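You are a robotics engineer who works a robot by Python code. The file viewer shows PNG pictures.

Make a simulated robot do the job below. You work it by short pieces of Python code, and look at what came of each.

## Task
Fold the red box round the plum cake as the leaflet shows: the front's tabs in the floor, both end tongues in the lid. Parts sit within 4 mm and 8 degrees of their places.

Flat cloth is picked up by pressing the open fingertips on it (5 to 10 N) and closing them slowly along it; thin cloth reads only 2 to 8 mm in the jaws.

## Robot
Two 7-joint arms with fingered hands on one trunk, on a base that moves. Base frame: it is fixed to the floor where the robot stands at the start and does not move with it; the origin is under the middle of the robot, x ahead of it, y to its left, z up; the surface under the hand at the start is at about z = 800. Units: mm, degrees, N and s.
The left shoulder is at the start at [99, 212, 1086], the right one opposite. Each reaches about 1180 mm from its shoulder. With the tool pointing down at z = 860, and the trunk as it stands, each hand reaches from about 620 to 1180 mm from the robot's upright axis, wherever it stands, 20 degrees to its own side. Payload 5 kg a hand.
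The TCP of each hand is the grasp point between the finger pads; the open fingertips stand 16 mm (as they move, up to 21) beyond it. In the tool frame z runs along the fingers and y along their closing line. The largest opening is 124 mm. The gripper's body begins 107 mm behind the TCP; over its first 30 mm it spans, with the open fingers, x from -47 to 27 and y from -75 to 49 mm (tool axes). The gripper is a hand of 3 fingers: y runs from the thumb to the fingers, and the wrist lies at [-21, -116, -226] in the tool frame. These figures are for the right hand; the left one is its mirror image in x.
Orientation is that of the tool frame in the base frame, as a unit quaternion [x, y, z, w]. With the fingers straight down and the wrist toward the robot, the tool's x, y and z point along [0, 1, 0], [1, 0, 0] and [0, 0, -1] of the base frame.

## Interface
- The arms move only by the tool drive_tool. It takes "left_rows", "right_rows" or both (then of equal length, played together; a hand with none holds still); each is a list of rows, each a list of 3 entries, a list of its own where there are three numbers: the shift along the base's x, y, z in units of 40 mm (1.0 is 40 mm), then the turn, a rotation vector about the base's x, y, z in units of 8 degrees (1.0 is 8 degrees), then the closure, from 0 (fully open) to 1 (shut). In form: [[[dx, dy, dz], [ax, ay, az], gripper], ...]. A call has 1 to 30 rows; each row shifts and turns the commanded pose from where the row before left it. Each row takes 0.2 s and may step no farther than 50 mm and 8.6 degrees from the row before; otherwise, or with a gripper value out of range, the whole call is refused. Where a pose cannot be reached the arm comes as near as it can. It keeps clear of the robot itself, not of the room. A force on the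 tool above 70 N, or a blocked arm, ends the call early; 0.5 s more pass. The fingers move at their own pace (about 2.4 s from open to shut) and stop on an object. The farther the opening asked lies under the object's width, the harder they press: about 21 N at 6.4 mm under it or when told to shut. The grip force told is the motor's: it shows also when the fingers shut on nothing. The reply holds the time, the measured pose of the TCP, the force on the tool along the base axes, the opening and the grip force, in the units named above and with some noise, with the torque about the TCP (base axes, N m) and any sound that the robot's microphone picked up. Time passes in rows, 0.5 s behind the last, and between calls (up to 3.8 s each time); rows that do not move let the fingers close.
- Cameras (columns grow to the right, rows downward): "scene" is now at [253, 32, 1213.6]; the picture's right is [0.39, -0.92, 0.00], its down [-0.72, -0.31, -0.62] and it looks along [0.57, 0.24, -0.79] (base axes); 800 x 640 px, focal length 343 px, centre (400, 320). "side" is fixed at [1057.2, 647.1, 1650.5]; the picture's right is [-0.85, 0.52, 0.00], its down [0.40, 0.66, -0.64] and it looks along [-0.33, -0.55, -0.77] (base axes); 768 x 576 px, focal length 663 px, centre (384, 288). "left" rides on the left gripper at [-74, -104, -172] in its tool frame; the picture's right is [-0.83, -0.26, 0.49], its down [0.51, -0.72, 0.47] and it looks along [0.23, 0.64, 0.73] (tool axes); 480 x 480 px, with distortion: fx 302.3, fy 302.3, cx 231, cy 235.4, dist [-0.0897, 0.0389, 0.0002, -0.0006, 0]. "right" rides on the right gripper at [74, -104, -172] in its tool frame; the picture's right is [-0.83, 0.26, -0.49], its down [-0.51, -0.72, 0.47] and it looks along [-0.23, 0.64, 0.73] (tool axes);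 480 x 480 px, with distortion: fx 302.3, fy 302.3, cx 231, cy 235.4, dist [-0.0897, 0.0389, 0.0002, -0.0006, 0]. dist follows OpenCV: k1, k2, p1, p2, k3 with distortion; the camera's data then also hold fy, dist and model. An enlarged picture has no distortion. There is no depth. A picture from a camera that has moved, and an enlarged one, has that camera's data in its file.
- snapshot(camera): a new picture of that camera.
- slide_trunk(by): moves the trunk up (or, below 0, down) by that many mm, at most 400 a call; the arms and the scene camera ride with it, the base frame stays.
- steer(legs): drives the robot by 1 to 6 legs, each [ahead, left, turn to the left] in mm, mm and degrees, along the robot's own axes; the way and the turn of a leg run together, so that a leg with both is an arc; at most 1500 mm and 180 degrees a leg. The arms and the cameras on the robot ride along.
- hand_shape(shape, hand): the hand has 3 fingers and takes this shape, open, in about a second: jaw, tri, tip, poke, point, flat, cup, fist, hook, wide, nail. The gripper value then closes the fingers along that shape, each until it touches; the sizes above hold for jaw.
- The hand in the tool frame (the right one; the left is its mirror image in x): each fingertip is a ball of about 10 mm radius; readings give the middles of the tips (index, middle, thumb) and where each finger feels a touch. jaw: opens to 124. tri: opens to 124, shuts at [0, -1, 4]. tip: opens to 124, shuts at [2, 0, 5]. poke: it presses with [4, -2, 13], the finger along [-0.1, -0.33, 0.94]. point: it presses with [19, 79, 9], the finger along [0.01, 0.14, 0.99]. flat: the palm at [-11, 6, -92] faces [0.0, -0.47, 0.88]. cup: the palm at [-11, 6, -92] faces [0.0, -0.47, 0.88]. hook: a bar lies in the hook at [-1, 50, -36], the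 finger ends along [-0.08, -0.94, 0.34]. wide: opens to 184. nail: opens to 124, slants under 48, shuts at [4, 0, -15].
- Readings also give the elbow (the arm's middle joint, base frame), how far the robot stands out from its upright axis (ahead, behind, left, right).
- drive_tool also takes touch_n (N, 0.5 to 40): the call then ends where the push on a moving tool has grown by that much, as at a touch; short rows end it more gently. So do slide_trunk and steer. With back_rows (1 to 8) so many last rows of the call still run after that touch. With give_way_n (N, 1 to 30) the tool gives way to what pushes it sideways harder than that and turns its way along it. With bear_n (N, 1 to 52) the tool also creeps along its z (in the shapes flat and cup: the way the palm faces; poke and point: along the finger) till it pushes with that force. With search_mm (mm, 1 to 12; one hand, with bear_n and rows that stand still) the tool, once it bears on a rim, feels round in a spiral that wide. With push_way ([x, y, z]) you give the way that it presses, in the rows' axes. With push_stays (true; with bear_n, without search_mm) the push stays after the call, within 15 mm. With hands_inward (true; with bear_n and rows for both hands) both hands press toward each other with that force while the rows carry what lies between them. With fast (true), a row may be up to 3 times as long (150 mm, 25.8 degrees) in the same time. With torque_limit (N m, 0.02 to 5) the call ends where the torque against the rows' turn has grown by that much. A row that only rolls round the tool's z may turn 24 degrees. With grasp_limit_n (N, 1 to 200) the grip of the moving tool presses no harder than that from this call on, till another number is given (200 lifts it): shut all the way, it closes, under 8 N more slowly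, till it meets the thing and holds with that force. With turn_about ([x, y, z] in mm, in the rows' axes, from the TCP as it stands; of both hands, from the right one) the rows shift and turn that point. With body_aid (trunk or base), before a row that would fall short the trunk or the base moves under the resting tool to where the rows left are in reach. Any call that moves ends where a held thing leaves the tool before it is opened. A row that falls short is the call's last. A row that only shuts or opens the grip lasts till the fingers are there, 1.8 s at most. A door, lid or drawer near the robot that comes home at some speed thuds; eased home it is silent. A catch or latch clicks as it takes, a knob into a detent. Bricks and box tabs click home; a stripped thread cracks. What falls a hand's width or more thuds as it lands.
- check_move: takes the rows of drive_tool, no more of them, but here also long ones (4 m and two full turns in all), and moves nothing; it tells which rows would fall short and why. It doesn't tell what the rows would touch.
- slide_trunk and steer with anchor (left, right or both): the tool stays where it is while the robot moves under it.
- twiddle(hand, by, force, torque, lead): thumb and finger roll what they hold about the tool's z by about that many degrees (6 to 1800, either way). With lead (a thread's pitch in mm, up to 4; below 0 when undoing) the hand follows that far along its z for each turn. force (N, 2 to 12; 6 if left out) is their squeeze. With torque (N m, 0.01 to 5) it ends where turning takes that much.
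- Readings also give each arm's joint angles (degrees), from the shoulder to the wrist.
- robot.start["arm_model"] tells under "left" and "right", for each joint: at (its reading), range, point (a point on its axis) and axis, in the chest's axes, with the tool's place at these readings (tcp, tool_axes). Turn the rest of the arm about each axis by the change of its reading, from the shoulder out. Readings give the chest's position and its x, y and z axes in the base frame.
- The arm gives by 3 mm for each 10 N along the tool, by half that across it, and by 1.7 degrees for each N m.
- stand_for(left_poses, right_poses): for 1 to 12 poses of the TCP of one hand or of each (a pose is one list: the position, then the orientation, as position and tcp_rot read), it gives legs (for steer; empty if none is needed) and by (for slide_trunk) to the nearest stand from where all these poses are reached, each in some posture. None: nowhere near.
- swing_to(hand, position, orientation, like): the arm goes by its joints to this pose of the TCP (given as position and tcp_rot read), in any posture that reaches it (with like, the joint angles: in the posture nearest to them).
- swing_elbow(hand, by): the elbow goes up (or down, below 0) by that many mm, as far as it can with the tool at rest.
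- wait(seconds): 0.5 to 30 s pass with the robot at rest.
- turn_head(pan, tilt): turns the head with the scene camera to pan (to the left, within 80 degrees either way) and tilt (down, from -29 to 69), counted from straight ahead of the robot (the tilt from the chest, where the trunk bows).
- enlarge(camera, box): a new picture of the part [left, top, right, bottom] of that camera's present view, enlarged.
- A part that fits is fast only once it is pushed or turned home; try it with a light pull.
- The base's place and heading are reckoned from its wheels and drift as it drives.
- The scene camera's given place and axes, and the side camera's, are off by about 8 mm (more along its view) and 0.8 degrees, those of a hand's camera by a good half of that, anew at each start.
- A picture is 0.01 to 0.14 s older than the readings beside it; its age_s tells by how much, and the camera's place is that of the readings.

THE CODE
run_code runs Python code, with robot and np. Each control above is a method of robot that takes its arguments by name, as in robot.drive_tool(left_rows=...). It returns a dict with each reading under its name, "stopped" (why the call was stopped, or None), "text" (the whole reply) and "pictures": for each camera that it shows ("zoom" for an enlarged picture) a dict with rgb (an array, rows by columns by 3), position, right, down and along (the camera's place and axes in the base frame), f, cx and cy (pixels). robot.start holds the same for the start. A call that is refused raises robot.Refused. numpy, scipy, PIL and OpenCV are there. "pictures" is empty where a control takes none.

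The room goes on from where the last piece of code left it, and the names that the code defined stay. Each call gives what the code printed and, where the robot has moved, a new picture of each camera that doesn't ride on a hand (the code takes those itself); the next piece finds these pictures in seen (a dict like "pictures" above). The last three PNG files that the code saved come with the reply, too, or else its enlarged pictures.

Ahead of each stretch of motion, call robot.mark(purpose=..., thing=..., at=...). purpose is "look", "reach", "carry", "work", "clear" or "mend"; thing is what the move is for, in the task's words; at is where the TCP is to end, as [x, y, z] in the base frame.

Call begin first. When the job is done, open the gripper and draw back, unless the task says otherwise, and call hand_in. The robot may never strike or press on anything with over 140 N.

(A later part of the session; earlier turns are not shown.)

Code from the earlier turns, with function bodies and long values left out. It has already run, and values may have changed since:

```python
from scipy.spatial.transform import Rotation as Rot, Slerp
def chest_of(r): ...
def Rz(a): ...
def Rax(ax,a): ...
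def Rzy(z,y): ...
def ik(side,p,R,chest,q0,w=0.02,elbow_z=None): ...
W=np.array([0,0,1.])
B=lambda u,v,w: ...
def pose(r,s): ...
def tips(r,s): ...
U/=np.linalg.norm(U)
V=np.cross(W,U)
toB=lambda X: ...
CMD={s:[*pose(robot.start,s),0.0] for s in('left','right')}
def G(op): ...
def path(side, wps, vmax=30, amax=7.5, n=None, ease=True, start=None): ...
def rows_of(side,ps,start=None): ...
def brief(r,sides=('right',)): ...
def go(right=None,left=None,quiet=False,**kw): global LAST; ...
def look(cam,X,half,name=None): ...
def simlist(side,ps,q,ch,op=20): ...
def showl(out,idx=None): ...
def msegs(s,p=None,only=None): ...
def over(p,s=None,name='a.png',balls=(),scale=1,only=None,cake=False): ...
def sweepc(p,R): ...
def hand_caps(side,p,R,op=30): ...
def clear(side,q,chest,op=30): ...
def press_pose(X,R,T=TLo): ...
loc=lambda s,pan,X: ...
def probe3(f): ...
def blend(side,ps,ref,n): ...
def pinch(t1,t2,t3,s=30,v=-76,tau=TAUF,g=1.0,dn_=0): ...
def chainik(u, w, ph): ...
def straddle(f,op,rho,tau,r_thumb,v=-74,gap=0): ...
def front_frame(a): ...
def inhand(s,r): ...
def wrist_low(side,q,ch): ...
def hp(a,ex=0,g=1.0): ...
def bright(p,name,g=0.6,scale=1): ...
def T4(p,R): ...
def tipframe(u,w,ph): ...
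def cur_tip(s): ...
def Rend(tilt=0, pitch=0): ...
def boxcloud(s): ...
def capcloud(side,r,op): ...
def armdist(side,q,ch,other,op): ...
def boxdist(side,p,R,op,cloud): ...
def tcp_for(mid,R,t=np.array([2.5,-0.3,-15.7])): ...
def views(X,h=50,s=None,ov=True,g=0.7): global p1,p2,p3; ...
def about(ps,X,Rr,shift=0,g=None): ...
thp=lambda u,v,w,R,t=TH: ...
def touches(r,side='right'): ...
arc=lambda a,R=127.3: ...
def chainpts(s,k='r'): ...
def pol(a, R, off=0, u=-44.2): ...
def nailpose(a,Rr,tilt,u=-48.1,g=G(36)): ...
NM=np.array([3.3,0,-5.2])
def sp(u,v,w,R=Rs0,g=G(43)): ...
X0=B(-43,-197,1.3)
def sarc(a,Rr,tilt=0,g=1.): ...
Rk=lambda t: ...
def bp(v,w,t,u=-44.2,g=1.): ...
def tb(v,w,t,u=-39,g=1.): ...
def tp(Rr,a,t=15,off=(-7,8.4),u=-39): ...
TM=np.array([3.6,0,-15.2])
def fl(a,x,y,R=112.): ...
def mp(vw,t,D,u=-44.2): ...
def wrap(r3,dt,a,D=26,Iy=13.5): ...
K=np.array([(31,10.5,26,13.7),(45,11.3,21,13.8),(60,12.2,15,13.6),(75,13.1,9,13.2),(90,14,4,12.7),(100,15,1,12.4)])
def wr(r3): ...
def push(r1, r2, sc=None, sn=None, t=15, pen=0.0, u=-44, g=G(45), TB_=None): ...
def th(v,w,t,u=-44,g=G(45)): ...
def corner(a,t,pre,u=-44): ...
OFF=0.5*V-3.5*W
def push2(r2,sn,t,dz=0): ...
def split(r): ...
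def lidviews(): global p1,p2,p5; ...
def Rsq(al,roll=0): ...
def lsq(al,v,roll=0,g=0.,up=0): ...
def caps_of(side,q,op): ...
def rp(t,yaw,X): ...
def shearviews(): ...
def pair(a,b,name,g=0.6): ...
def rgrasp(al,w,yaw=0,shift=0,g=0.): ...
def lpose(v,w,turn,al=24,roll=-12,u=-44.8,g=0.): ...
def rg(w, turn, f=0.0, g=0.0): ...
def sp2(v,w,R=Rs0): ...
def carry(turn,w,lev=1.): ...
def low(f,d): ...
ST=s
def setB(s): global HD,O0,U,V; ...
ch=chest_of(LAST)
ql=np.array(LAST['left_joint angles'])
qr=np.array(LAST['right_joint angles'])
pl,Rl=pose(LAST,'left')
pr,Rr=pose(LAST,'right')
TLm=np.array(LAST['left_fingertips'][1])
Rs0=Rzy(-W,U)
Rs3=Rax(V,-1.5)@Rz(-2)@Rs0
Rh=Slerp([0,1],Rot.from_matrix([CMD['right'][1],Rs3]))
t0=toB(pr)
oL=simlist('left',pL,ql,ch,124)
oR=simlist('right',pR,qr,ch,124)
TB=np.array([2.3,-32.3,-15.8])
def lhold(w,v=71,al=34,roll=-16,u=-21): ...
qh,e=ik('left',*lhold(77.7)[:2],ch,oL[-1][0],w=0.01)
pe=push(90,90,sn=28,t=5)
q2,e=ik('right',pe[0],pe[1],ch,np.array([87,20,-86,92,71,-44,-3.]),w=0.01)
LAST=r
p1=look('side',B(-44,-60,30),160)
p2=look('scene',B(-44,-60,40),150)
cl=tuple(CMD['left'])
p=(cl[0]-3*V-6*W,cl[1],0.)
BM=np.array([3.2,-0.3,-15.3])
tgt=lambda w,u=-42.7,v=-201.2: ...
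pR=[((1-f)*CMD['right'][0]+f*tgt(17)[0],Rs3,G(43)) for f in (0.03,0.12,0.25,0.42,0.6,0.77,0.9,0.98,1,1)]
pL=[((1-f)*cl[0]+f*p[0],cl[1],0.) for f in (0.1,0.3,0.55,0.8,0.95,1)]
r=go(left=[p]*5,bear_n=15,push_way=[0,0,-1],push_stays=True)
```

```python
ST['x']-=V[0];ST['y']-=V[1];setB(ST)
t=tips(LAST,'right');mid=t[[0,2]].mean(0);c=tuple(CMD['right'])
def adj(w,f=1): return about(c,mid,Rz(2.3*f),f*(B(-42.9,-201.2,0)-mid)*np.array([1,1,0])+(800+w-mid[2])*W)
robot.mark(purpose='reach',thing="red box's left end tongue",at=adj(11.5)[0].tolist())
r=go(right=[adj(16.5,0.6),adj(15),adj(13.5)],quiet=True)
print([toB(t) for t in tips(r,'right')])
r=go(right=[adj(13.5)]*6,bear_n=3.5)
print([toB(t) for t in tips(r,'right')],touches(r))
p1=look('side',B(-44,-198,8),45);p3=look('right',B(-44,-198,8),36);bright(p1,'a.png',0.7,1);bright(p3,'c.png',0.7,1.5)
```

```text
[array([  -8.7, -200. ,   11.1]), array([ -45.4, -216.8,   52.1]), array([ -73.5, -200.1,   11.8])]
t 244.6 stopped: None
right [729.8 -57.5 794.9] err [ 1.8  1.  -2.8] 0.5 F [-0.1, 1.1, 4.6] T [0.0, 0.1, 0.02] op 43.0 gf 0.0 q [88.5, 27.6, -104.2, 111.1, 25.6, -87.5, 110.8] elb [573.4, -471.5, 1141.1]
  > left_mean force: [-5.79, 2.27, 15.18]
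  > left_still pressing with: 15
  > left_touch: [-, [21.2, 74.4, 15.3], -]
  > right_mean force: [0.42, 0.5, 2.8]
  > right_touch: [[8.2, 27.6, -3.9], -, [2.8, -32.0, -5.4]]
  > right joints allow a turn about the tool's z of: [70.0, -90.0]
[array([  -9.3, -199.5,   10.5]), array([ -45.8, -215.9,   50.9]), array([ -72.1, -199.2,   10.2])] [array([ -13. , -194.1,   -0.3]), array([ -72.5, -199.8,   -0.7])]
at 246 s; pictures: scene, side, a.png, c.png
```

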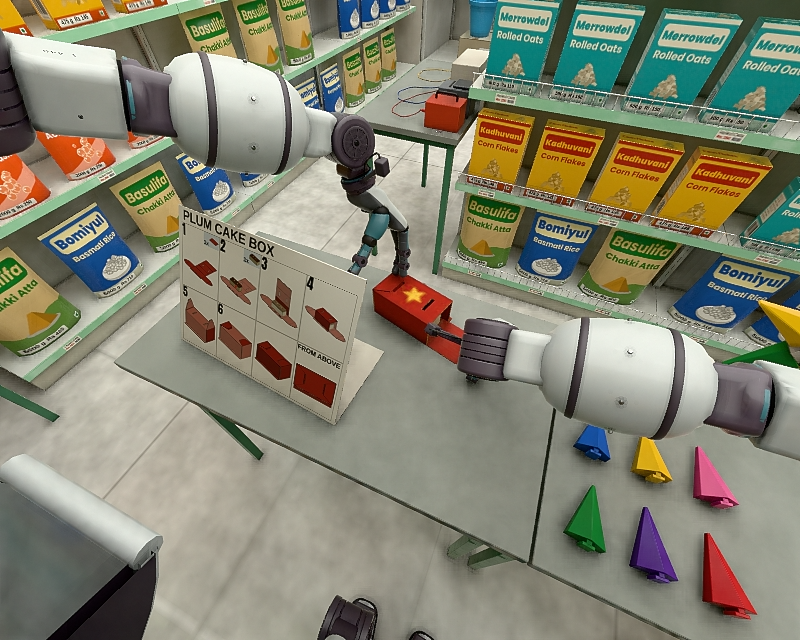

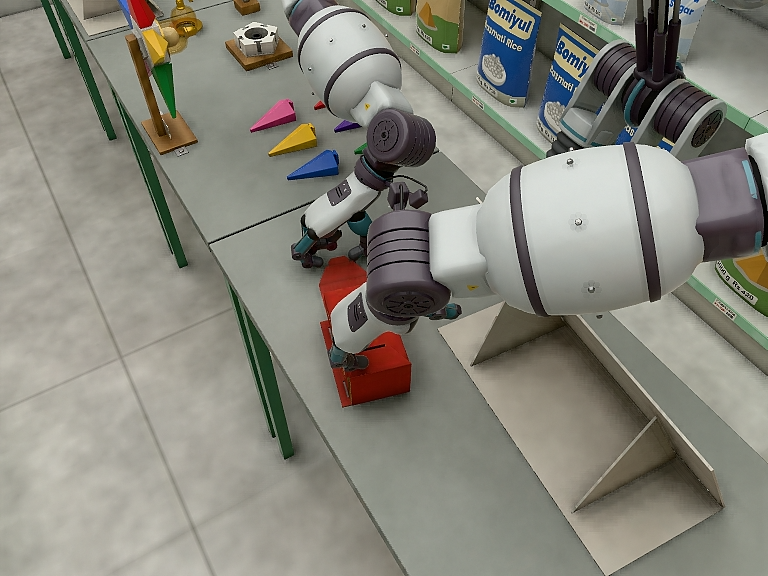

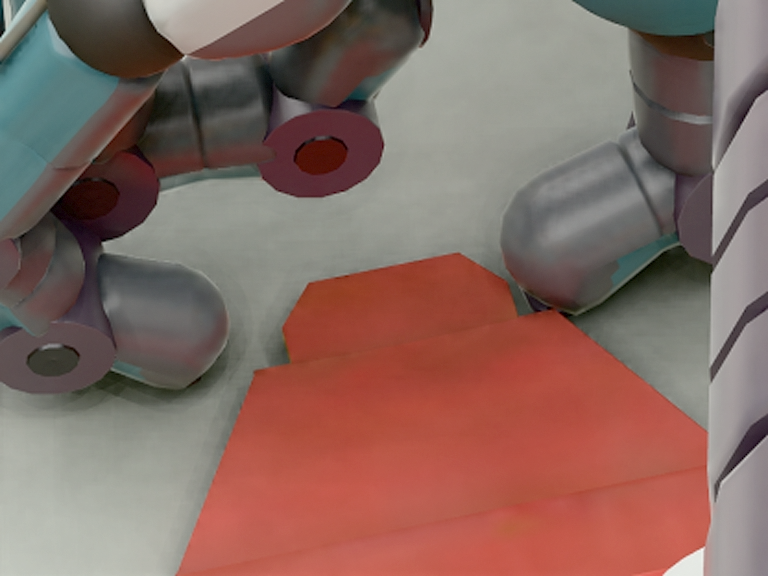

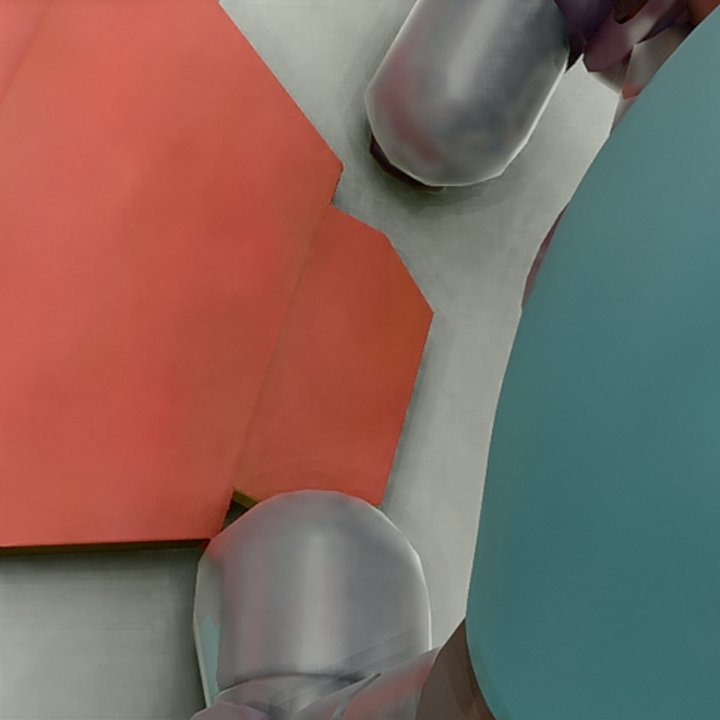

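```python
c=tuple(CMD['right'])
r=go(right=[(c[0]-1.5*U-0.4*V,c[1],1.0)]*3,bear_n=3.5,grasp_limit_n=12)
print([toB(t) for t in tips(r,'right')],touches(r),r['right_fingertips'])
p1=look('side',B(-44,-198,8),45);p3=look('right',B(-44,-198,8),36);bright(p1,'a.png',0.7,1);bright(p3,'c.png',0.7,1.5)
```

```text
t 249.4 stopped: None
right [728.9 -58.4 795.5] err [ 0.7 -0.9  0.6] 0.2 F [1.1, -1.8, 1.9] T [0.03, 0.04, 0.01] op 30.6 gf 4.5 q [88.4, 27.6, -104.2, 111.3, 25.4, -87.7, 110.8] elb [571.8, -472.3, 1140.2]
  > left_mean force: [-4.77, 2.18, 14.3]
  > left_still pressing with: 15
  > left_touch: [-, [21.3, 75.1, 15.1], -]
  > right_mean force: [-0.56, 0.4, 3.15]
  > right_touch: [[8.3, 13.7, -6.2], -, [3.3, -30.9, -6.3]]
  > right joints allow a turn about the tool's z of: [70.0, -90.0]
[array([ -21.3, -198.7,   11.3]), array([ -46.4, -216.9,   51.6]), array([ -71.3, -200.3,   11.4])] [array([ -27.6, -195.1,    2.2]), array([ -72.1, -200.5,    0.8])] [[4.7, 20.2, -15.1], [-13.0, -3.7, -56.3], [3.5, -29.8, -16.8]]
at 251 s; pictures: scene, side, a.png, c.png
```

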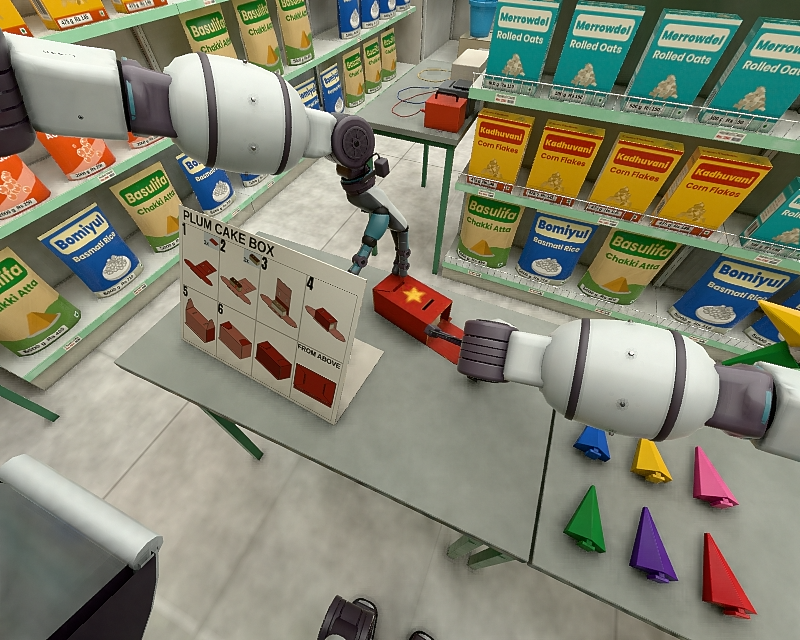

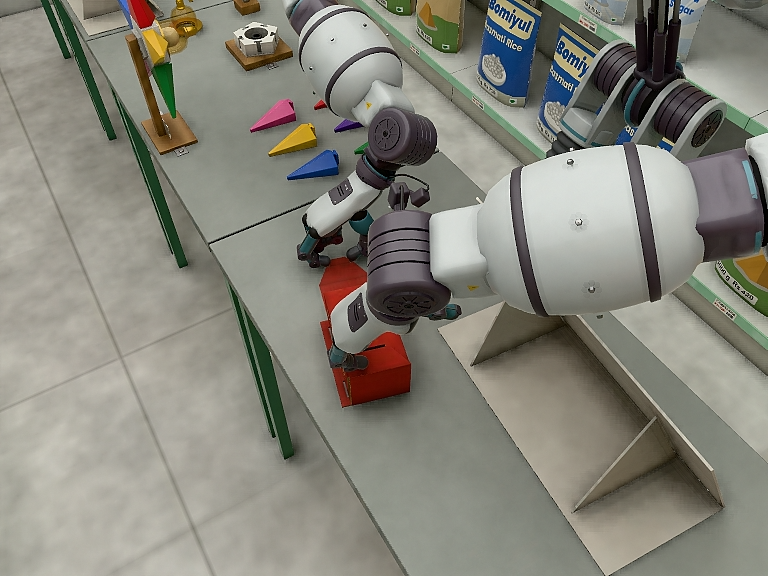

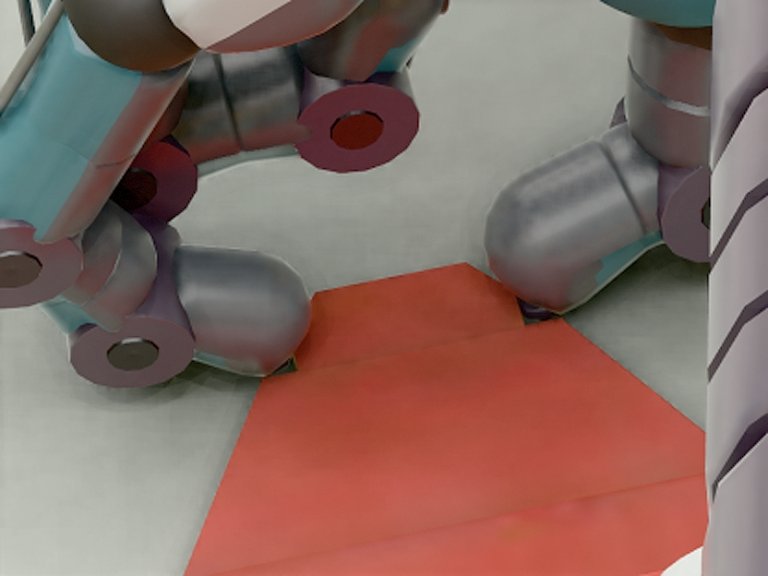

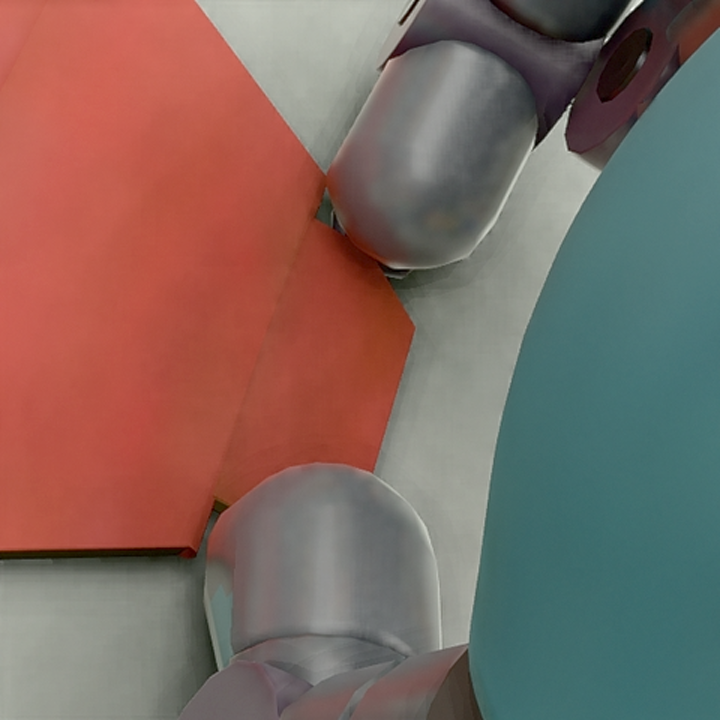

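```python
print('K',K,'TM',TM,'TB',TB,'OFF',OFF,'NM',NM,'X0',toB(X0),ST)
print(LAST['text'])
```

```text
K [[ 31.   10.5  26.   13.7]
 [ 45.   11.3  21.   13.8]
 [ 60.   12.2  15.   13.6]
 [ 75.   13.1   9.   13.2]
 [ 90.   14.    4.   12.7]
 [100.   15.    1.   12.4]] TM [  3.6   0.  -15.2] TB [  2.3 -32.3 -15.8] OFF [ 0.1  0.5 -3.5] NM [ 3.3  0.  -5.2] X0 [ -52.3 -177.7    1.3] {'x': np.float64(738.8390554249073), 'y': np.float64(150.25967835297604), 'z': 800, 'yaw': 164.2140443510744, 'pitch': 0, 'roll': 0, 't1': 91.61567998695382, 't2': 88.49207863502755, 't3': 92.4, 'r1': 89.91960199918637, 'r2': 90.08039800081363, 'r3': 93.5, 'l1': 0, 'l2': 0, 'l3': 0}
time: 249.4
left_position: [767.6, 212.1, 935.2]
left_tcp_rot: [0.784, 0.539, -0.273, -0.144]
left_contact_force: [-4.1, 1.3, 14.6]
left_mean force: [-4.77, 2.18, 14.3]
left_still pressing with: 15
left_wrist_torque: [-0.02, -0.5, 0.08]
left_opening: 118.3
left_gripper_force: 0.1
left_shape: jaw
left_fingertips: [[-8.3, 71.4, 4.3], [14.6, 72.5, 5.4], [0.2, -72.6, 2.0]]
left_touch: [-, [21.3, 75.1, 15.1], -]
left_joint angles: [116.8, 54.4, -117.0, 93.5, 108.3, -59.6, 15.1]
left_elbow: [471.0, 514.8, 1332.9]
right_position: [728.9, -58.4, 795.5]
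right_tcp_rot: [0.795, 0.606, 0.012, 0.011]
right_contact_force: [1.1, -1.8, 1.9]
right_mean force: [-0.56, 0.4, 3.15]
right_wrist_torque: [0.03, 0.04, 0.01]
right_opening: 30.6
right_gripper_force: 4.5
right_shape: nail
right_fingertips: [[4.7, 20.2, -15.1], [-13.0, -3.7, -56.3], [3.5, -29.8, -16.8]]
right_touch: [[8.3, 13.7, -6.2], -, [3.3, -30.9, -6.3]]
right_joint angles: [88.4, 27.6, -104.2, 111.3, 25.4, -87.7, 110.8]
right_elbow: [571.8, -472.3, 1140.2]
right joints allow a turn about the tool's z of: [70.0, -90.0]
trunk travel left (down, up): [-498.0, 66.0]
robot x, y, heading: [117.2, -66.3, 0.0]
stands out: [766.0, 260.0, 673.0, 483.0]
chest position: [144.0, -68.8, 1316.0]
chest axes: [[0.941, 0.0008, -0.3385], [-0.0007, 1.0, 0.0004], [0.3385, -0.0001, 0.941]]
head pan, tilt: [23.0, 51.9]
at 251 s; pictures: none, as the robot has not moved
```

```python
views(B(-46,-150,20),110,ov=True)
```

```text
at 255 s; pictures: a.png, b.png, c.png
```

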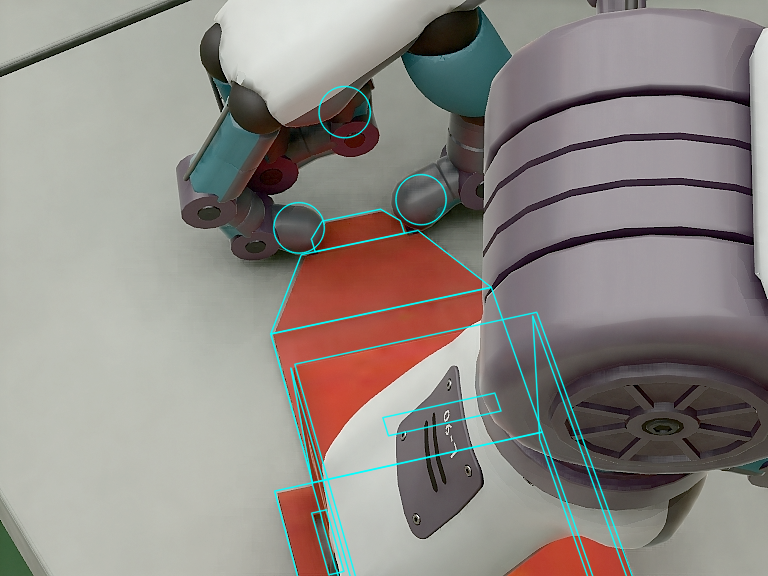

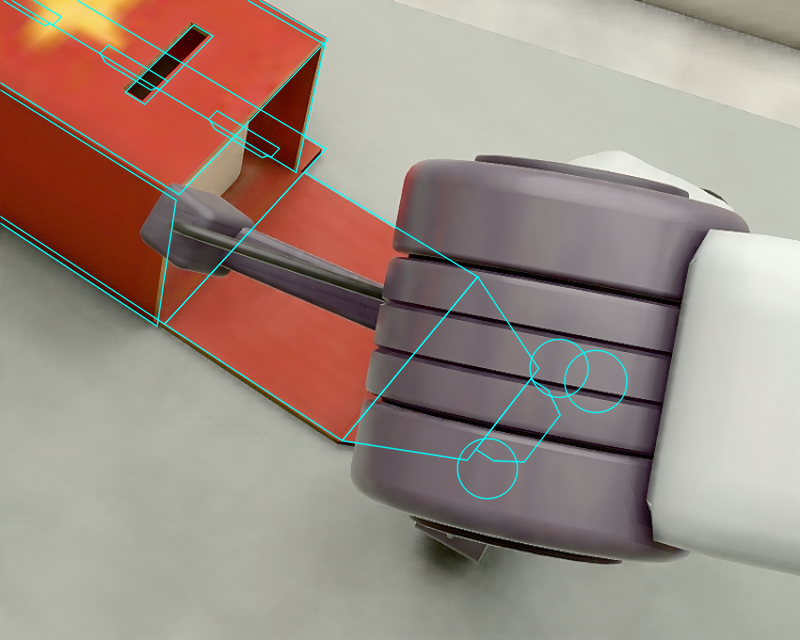

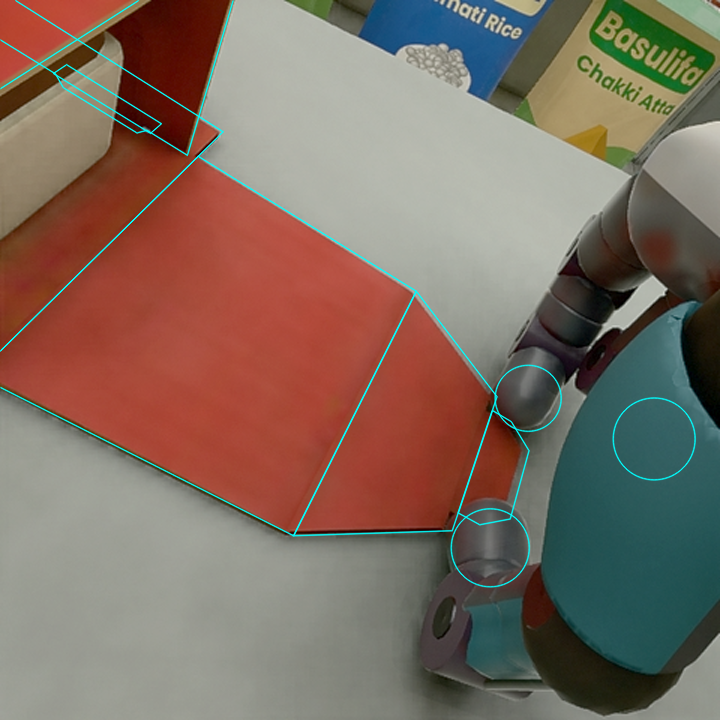

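```python
import linecache
keys=[k for k in linecache.cache if k.startswith('<') or 'piece' in k or 'code' in k]
src={k:''.join(linecache.cache[k][2]) for k in keys if len(linecache.cache[k])>2}
c0=tuple(CMD['right']);X0=B(-46,-197,1.3)
def sarc(a,Rr,tilt=0,g=1.,u=None): 
    u=np.interp(a,[0,15],[-46,-44.6]) if u is None else u
    return about(c0,X0,Rax(U,-tilt),pol(a,Rr,0,u)-X0+0.6*W,g)
ch=chest_of(LAST);q0=np.array(LAST['right_joint angles']);oth=caps_of('left',np.array(LAST['left_joint angles']),124)
print(c0[0],pose(LAST,'right')[0],[toB(t).round(1) for t in tips(LAST,'right')],touches(LAST))
for tl in (0,8,14,19):
    ps=[sarc(a,116,np.interp(a,[0,35,68],[0,min(4,tl),tl])) for a in (0,10,20,30,40,50,60,68)]
    out=simlist('right',ps,q0,ch,30);print('tilt',tl);showl(out,[4,6,7]);print(armdist('right',out[-1][0],ch,oth,30))
```

```text
[728.9 -58.4 795.5] [728.9 -58.4 795.5] [array([ -21.3, -198.7,   11.3]), array([ -46.4, -216.9,   51.6]), array([ -71.3, -200.3,   11.4])] [array([ -27.6, -195.1,    2.2]), array([ -72.1, -200.5,    0.8])]
tilt 0
    4 e0.0 [  93   26 -100  114   32  -93  109] [ 589 -456 1175] (80, 'cam')
    6 e0.0 [ 95  22 -98 112  35 -95 108] [ 602 -429 1185] (52, 'cam')
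    7 e0.0 [ 95  21 -97 111  35 -95 108] [ 607 -416 1187] (43, 'cam')
(108, 'cam', 'cam')
tilt 8
    4 e0.0 [  94   23 -101  112   34  -96  107] [ 597 -439 1180] (71, 'cam')
    6 e0.0 [ 96  19 -99 109  38 -99 105] [ 612 -403 1193] (41, 'cam')
    7 e0.0 [  96   17  -98  107   39 -101  104] [ 617 -386 1196] (33, 'cam')
(99, 'cam', 'cam')
tilt 14
    4 e0.0 [  94   23 -101  112   35  -97  106] [ 599 -435 1181] (70, 'cam')
    6 e0.0 [  97   17 -100  107   40 -102  103] [ 618 -385 1197] (37, 'cam')
    7 e0.0 [  97   14  -99  104   41 -104  101] [ 623 -362 1202] (33, 'cam')
(84, 'cam', 'thumb1')
tilt 19
    4 e0.0 [  94   23 -101  111   35  -97  106] [ 600 -432 1181] (69, 'cam')
    6 e0.0 [  97   15 -100  105   41 -105  101] [ 622 -370 1201] (37, 'cam')
    7 e0.0 [  98   12 -100  102   43 -107   99] [ 627 -343 1207] (30, 'wrist')
(71, 'cam', 'thumb1')
at 255 s; pictures: none, as the robot has not moved
```

```python
ps=[sarc(a,Rr,a*0.12) for a,Rr in [(0.7,117),(2.5,117),(5.5,116.8),(9.5,116.6),(14,116.4),(19,116.2),(24,116.1),(29,116),(33,116),(35,116)]]
robot.mark(purpose='work',thing="red box's second end",at=ps[-1][0].tolist())
r=go(right=ps)
print([toB(t).round(1) for t in tips(r,'right')],touches(r));split(r)
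views(B(-44,-160,50),65,ov=False)
```

```text
t 258.1 stopped: None
right [734.4 -39.5 861.5] err [-1.7 -1.5 -1.6] 0.3 F [-2.2, -6.0, 2.9] T [0.04, -0.01, -0.05] op 24.5 gf 12.2 q [93.2, 24.3, -101.1, 112.4, 33.0, -95.1, 107.4] elb [594.3, -445.4, 1175.8]
  > left_still pressing with: 15
  > left_touch: [-, [22.3, 75.0, 15.0], -]
  > right_touch: [[3.9, 16.2, -4.3], -, [3.5, -20.4, -5.6]]
  > right joints allow a turn about the tool's z of: [70.0, -90.0]
[array([ -18.8, -179.2,   75.2]), array([ -46. , -192.9,  132.9]), array([ -67.1, -182.3,   76.6])] [array([ -24.8, -179.6,   66.1]), array([ -61.4, -180.1,   66.2])]
F box -0.5 -6.4 2.9 T box 0.04 0.0 -0.05 tcp [ -40.8 -183.8   61.5]
at 259 s; pictures: scene, side, a.png, b.png, c.png
```

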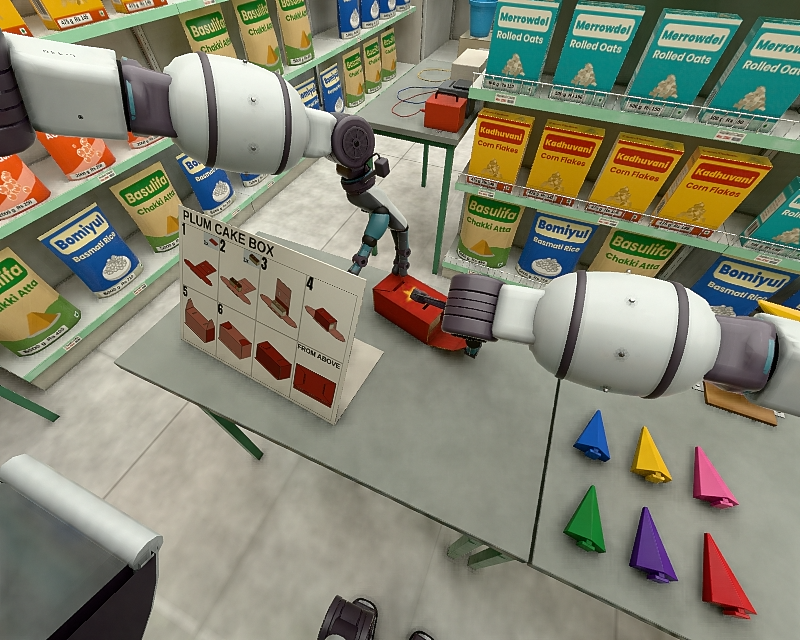

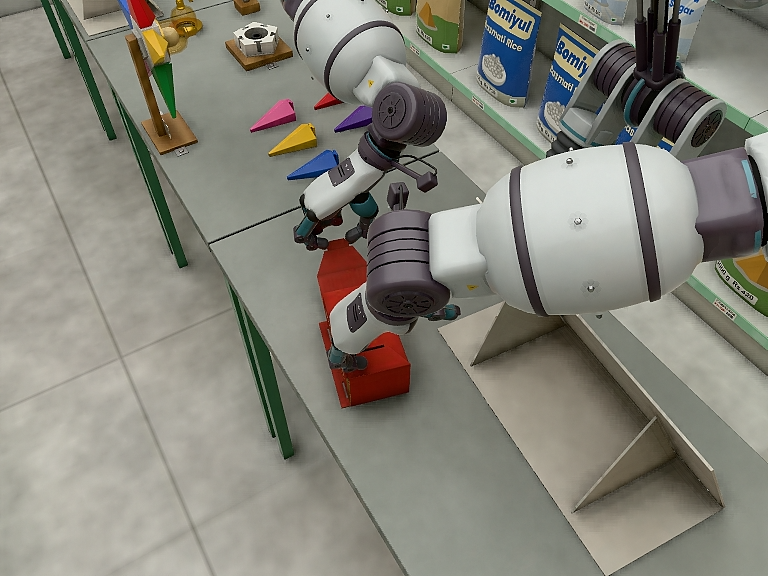

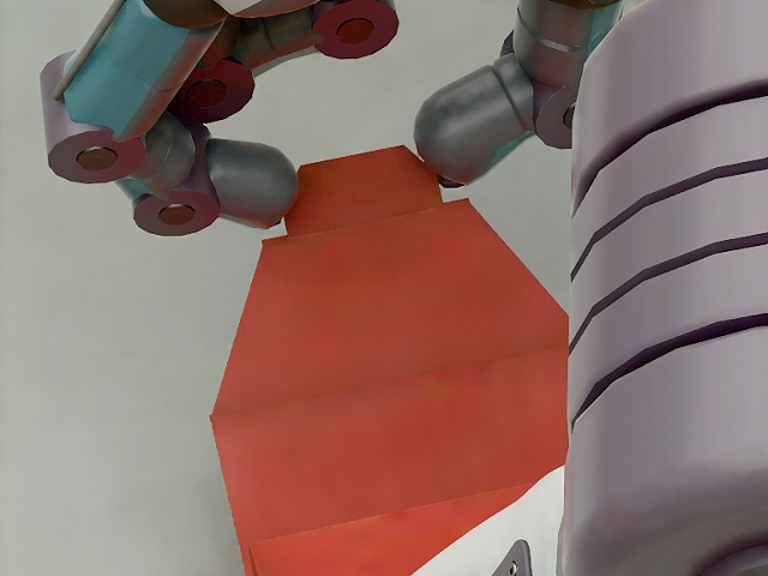

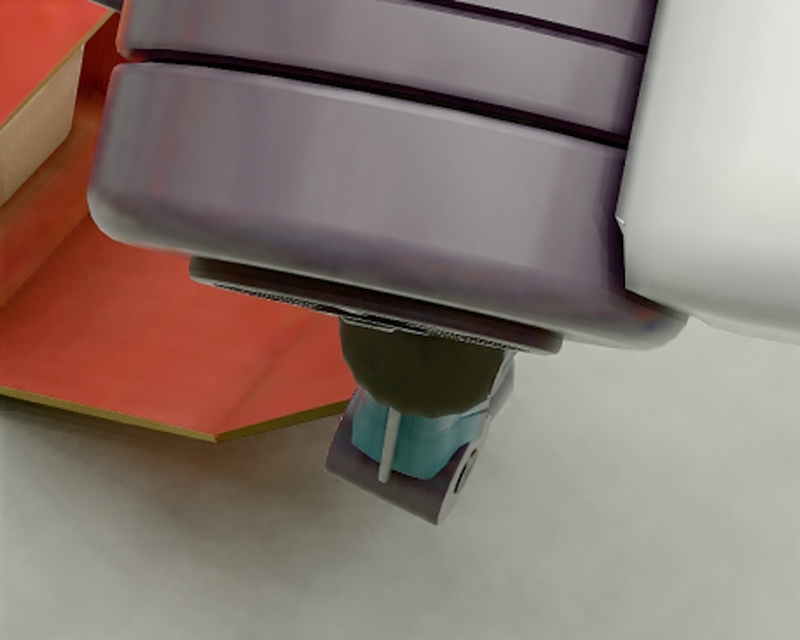

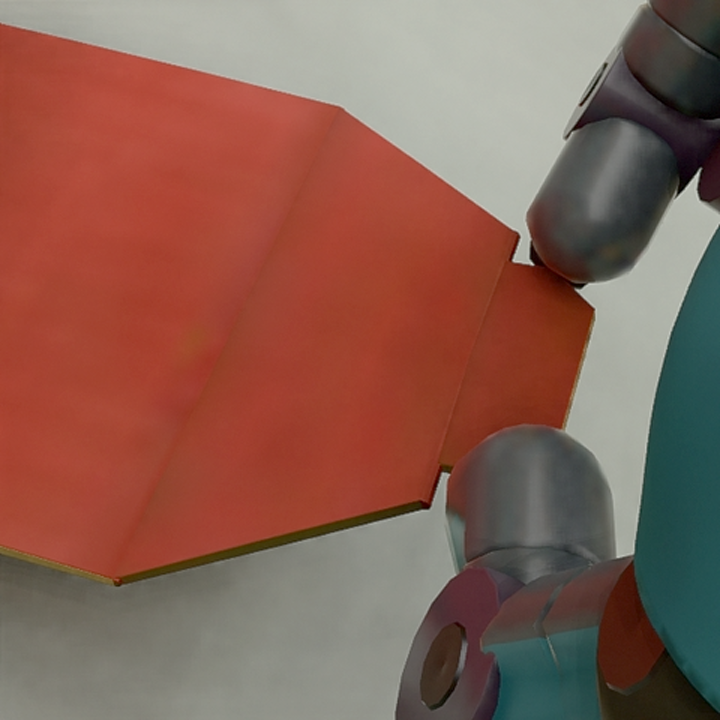

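```python
ps=[sarc(a,Rr,4.2+(a-35)*0.36) for a,Rr in [(37,116.3),(41,116.6),(46,116.7),(51,116.7),(56,116.7),(61,116.7),(65,116.7),(67.5,116.7),(68,116.7)]]
robot.mark(purpose='work',thing="red box's second end",at=ps[-1][0].tolist())
r=go(right=ps+[ps[-1]])
print([toB(t).round(1) for t in tips(r,'right')],touches(r));split(r)
views(B(-44,-115,80),65,ov=False)
```

```text
t 261.3 stopped: None
right [748.8  11.4 907. ] err [-1.   1.   0.7] 0.4 F [-2.8, -2.9, 5.3] T [0.05, 0.01, 0.01] op 24.4 gf 12.5 q [97.4, 13.3, -99.6, 103.5, 41.7, -105.6, 100.3] elb [625.4, -353.3, 1205.2]
  > left_still pressing with: 15
  > left_touch: [-, [21.6, 74.7, 15.3], -]
  > right_touch: [[5.3, 15.8, -4.6], -, [3.9, -18.9, -4.7]]
  > right joints allow a turn about the tool's z of: [80.0, -260.0]
[array([ -19.2, -122.5,  118.9]), array([ -45.9, -125.2,  178.8]), array([ -67.1, -126.4,  121.5])] [array([ -25.2, -124.4,  110.5]), array([ -59.9, -126.1,  109.9])]
F box -1.9 -3.6 5.3 T box 0.05 0.02 0.01 tcp [ -40.8 -130.9  107. ]
at 262 s; pictures: scene, side, a.png, b.png, c.png
```

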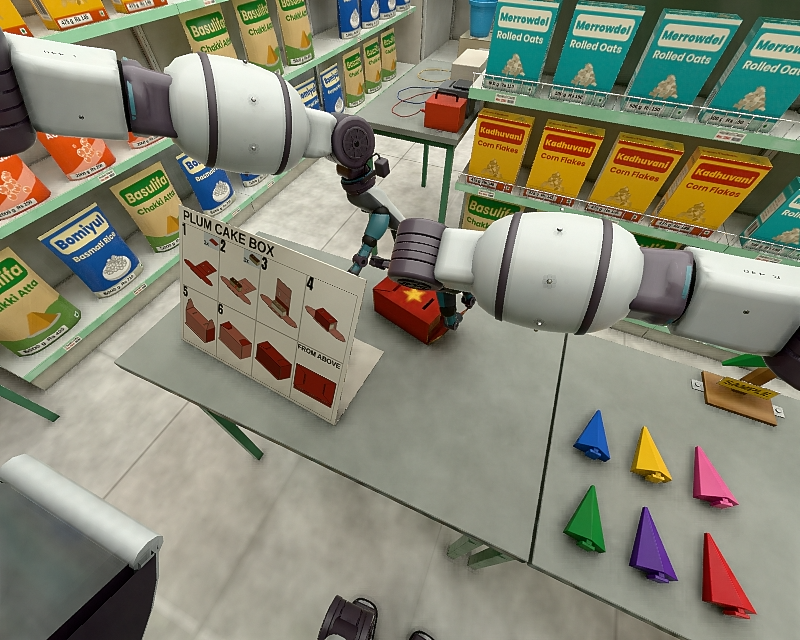

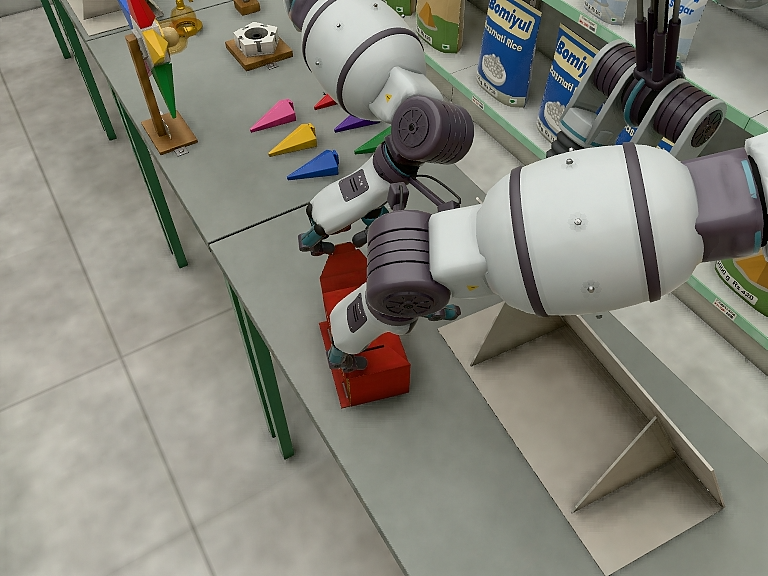

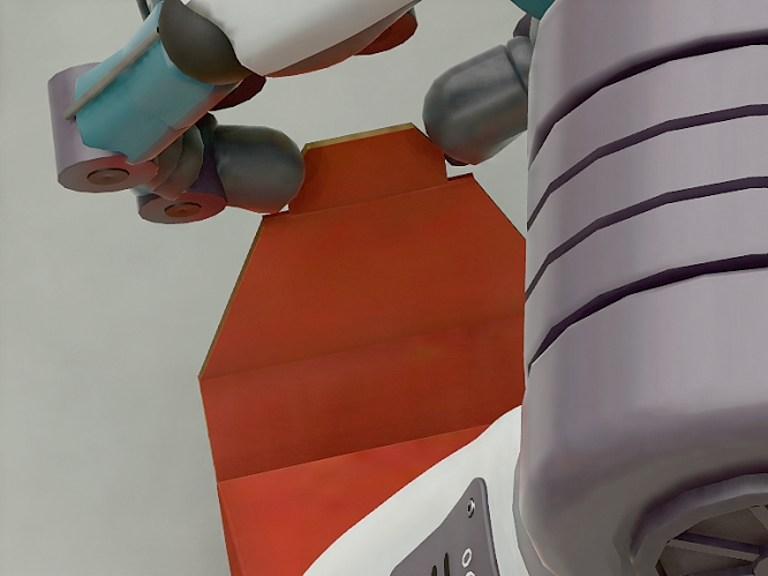

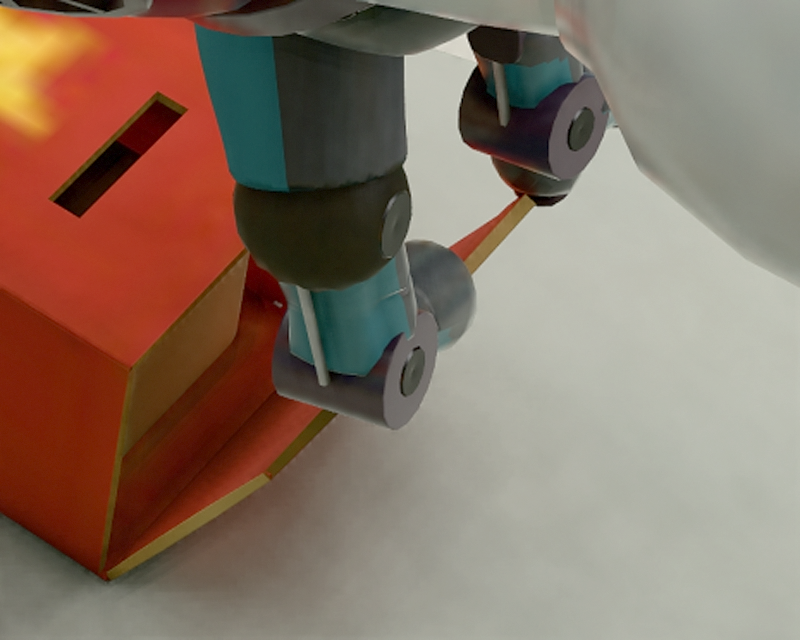

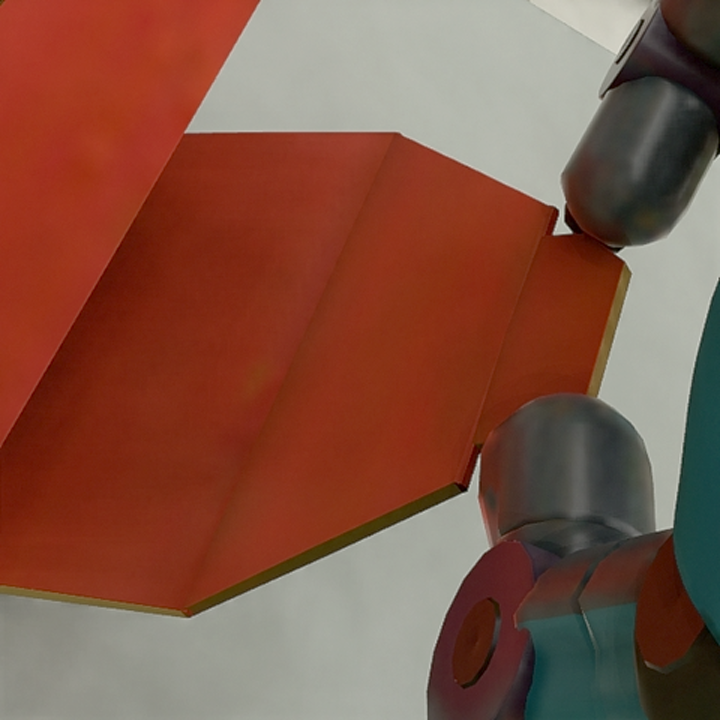

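```python
down=[sarc(a,Rr,t) for a,Rr,t in [(66,116.8,15.5),(61,116.9,14),(55,117,12),(48,117.1,10),(42,117.2,7.5),(37,117.3,5.5),(34,117.4,4.3),(33,117.5,4)]]
rel=[sarc(33,117.5,4,G(44))]*2
a0=30;M0=fl(a0,5,4.5)
s1=sarc(33.5,122,4,G(44));s2=sarc(33.5,124,3,G(42));s2=(s2[0]+17*W+3*V,Rz(8)@s2[1],G(40))
w2=mp(M0+[-9,31],15,52);w2=(w2[0],w2[1],G(32))
sl=Slerp([0,1],Rot.from_matrix([s2[1],w2[1]]))
mid=(B(-44.2,-187,97)-sl(.5).as_matrix()@TM,sl(.5).as_matrix(),G(35))
w3=mp(M0+[-9,24],20.5,50)
turn=path('right',[s1,s2,mid,w2,w3],start=rel[-1],amax=8.2)
print(len(turn))
q0=np.array(LAST['right_joint angles']);out=simlist('right',down+rel+turn,q0,ch,40);showl(out,[7,10,13,16,19,22,len(out)-1])
def tongue_cloud(a):
    P=[pol(a,R_,0,u) for R_ in np.arange(80,112.1,2) for u in np.linspace(-44.2-(44-(R_-75)*22/37),-44.2+(44-(R_-75)*22/37),25)]
    P+=[pol(a,R_,0,u) for R_ in np.arange(112,127.4,1.5) for u in np.linspace(-62.4,-26,19)]
    return np.array(P)
Pc=tongue_cloud(31)
for p,R,g_ in turn:
    D=124*(1-g_)+20
    bs=[p+R@np.array([3.6,s_*D/2,-16]) for s_ in(1,-1)]
    print([toB(b).round().tolist() for b in bs],[round(np.linalg.norm(Pc-b,axis=1).min(),1) for b in bs])
```

```text
15
    7 e0.0 [  93   25 -101  113   33  -95  107] [ 591 -449 1173] (83, 'cam')
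    10 e0.0 [  94   26 -101  114   33  -94  105] [ 590 -459 1181] (85, 'cam')
    13 e0.0 [  96   31 -103  118   29  -79   94] [ 576 -500 1202] (115, 'thumb1')
    16 e0.0 [  99   38 -107  119   26  -56   78] [ 552 -548 1223] (112, 'thumb1')
    19 e0.0 [ 106   41 -115  115   30  -28   60] [ 544 -568 1265] (107, 'thumb1')
    22 e0.0 [ 117   35 -131  109   34   -3   51] [ 569 -534 1338] (103, 'thumb1')
    24 e0.0 [ 112   38 -127  107   31    3   47] [ 556 -555 1300] (90, 'thumb1')
[[-9.0, -182.0, 88.0], [-72.0, -185.0, 86.0]] [np.float64(27.9), np.float64(21.5)]
[[-11.0, -179.0, 98.0], [-71.0, -187.0, 96.0]] [np.float64(36.5), np.float64(30.9)]
[[-12.0, -176.0, 99.0], [-70.0, -190.0, 96.0]] [np.float64(37.2), np.float64(30.8)]
[[-14.0, -174.0, 99.0], [-69.0, -194.0, 96.0]] [np.float64(37.8), np.float64(30.7)]
[[-17.0, -171.0, 100.0], [-68.0, -198.0, 96.0]] [np.float64(38.6), np.float64(30.9)]
[[-20.0, -169.0, 101.0], [-67.0, -202.0, 95.0]] [np.float64(39.5), np.float64(31.4)]
[[-24.0, -168.0, 101.0], [-64.0, -205.0, 94.0]] [np.float64(40.6), np.float64(32.3)]
[[-27.0, -166.0, 102.0], [-61.0, -208.0, 94.0]] [np.float64(41.7), np.float64(33.5)]
[[-31.0, -165.0, 102.0], [-58.0, -211.0, 93.0]] [np.float64(42.7), np.float64(34.4)]
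[[-34.0, -164.0, 103.0], [-55.0, -213.0, 92.0]] [np.float64(43.5), np.float64(34.9)]
[[-38.0, -164.0, 103.0], [-52.0, -214.0, 91.0]] [np.float64(43.9), np.float64(34.8)]
[[-40.0, -163.0, 103.0], [-48.0, -214.0, 90.0]] [np.float64(44.0), np.float64(34.4)]
[[-43.0, -163.0, 102.0], [-46.0, -214.0, 89.0]] [np.float64(43.9), np.float64(33.6)]
[[-44.0, -164.0, 102.0], [-44.0, -213.0, 87.0]] [np.float64(42.9), np.float64(31.5)]
[[-44.0, -165.0, 97.0], [-44.0, -212.0, 80.0]] [np.float64(38.5), np.float64(26.4)]
at 262 s; pictures: none, as the robot has not moved
```

```python
cm=robot.check_move(right_rows=rows_of('right',down+rel+turn));print(cm['text'][:400])
robot.mark(purpose='work',thing="red box's second end",at=down[-1][0].tolist())
r=go(right=down+rel,quiet=True);split(r);print(r['right_opening'],r['stopped'])
if not r['stopped']:
    robot.mark(purpose='reach',thing="red box's second tongue",at=turn[-1][0].tolist())
    r=go(right=turn)
print([toB(t).round(1) for t in tips(r,'right')],touches(r),r['right_fingertips'])
ST['l1']=30
views(B(-44,-160,50),65,ov=True)
```

```text
every row is in reach
right fingertips at the last pose, as now bent (base frame): [[734.0, -21.0, 892.0], [739.0, -68.0, 937.0], [724.0, -66.0, 878.0]]
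F box -0.4 0.3 -0.1 T box 0.02 -0.01 -0.03 tcp [ -39.7 -184.7   59.4]
44.6 None
t 269.1 stopped: None
right [733.6 -37.5 872. ] err [-1.3  1.  -1.6] 0.2 F [-0.6, 0.4, 0.3] T [-0.02, 0.01, -0.03] op 30.6 gf 0.0 q [111.5, 38.2, -127.1, 107.2, 36.4, 2.8, 41.6] elb [557.9, -555.0, 1296.0]
  > left_still pressing with: 15
  > left_touch: [-, [21.3, 75.0, 15.3], -]
  > right joints allow a turn about the tool's z of: [170.0, -280.0]
[array([ -46.6, -163. ,   93.7]), array([ -28.9, -206. ,  124. ]), array([ -44.9, -212.1,   78.5])] None [[4.4, 25.5, -13.7], [-13.4, -4.2, -57.0], [2.7, -25.8, -16.6]]
at 270 s; pictures: scene, side, a.png, b.png, c.png
```

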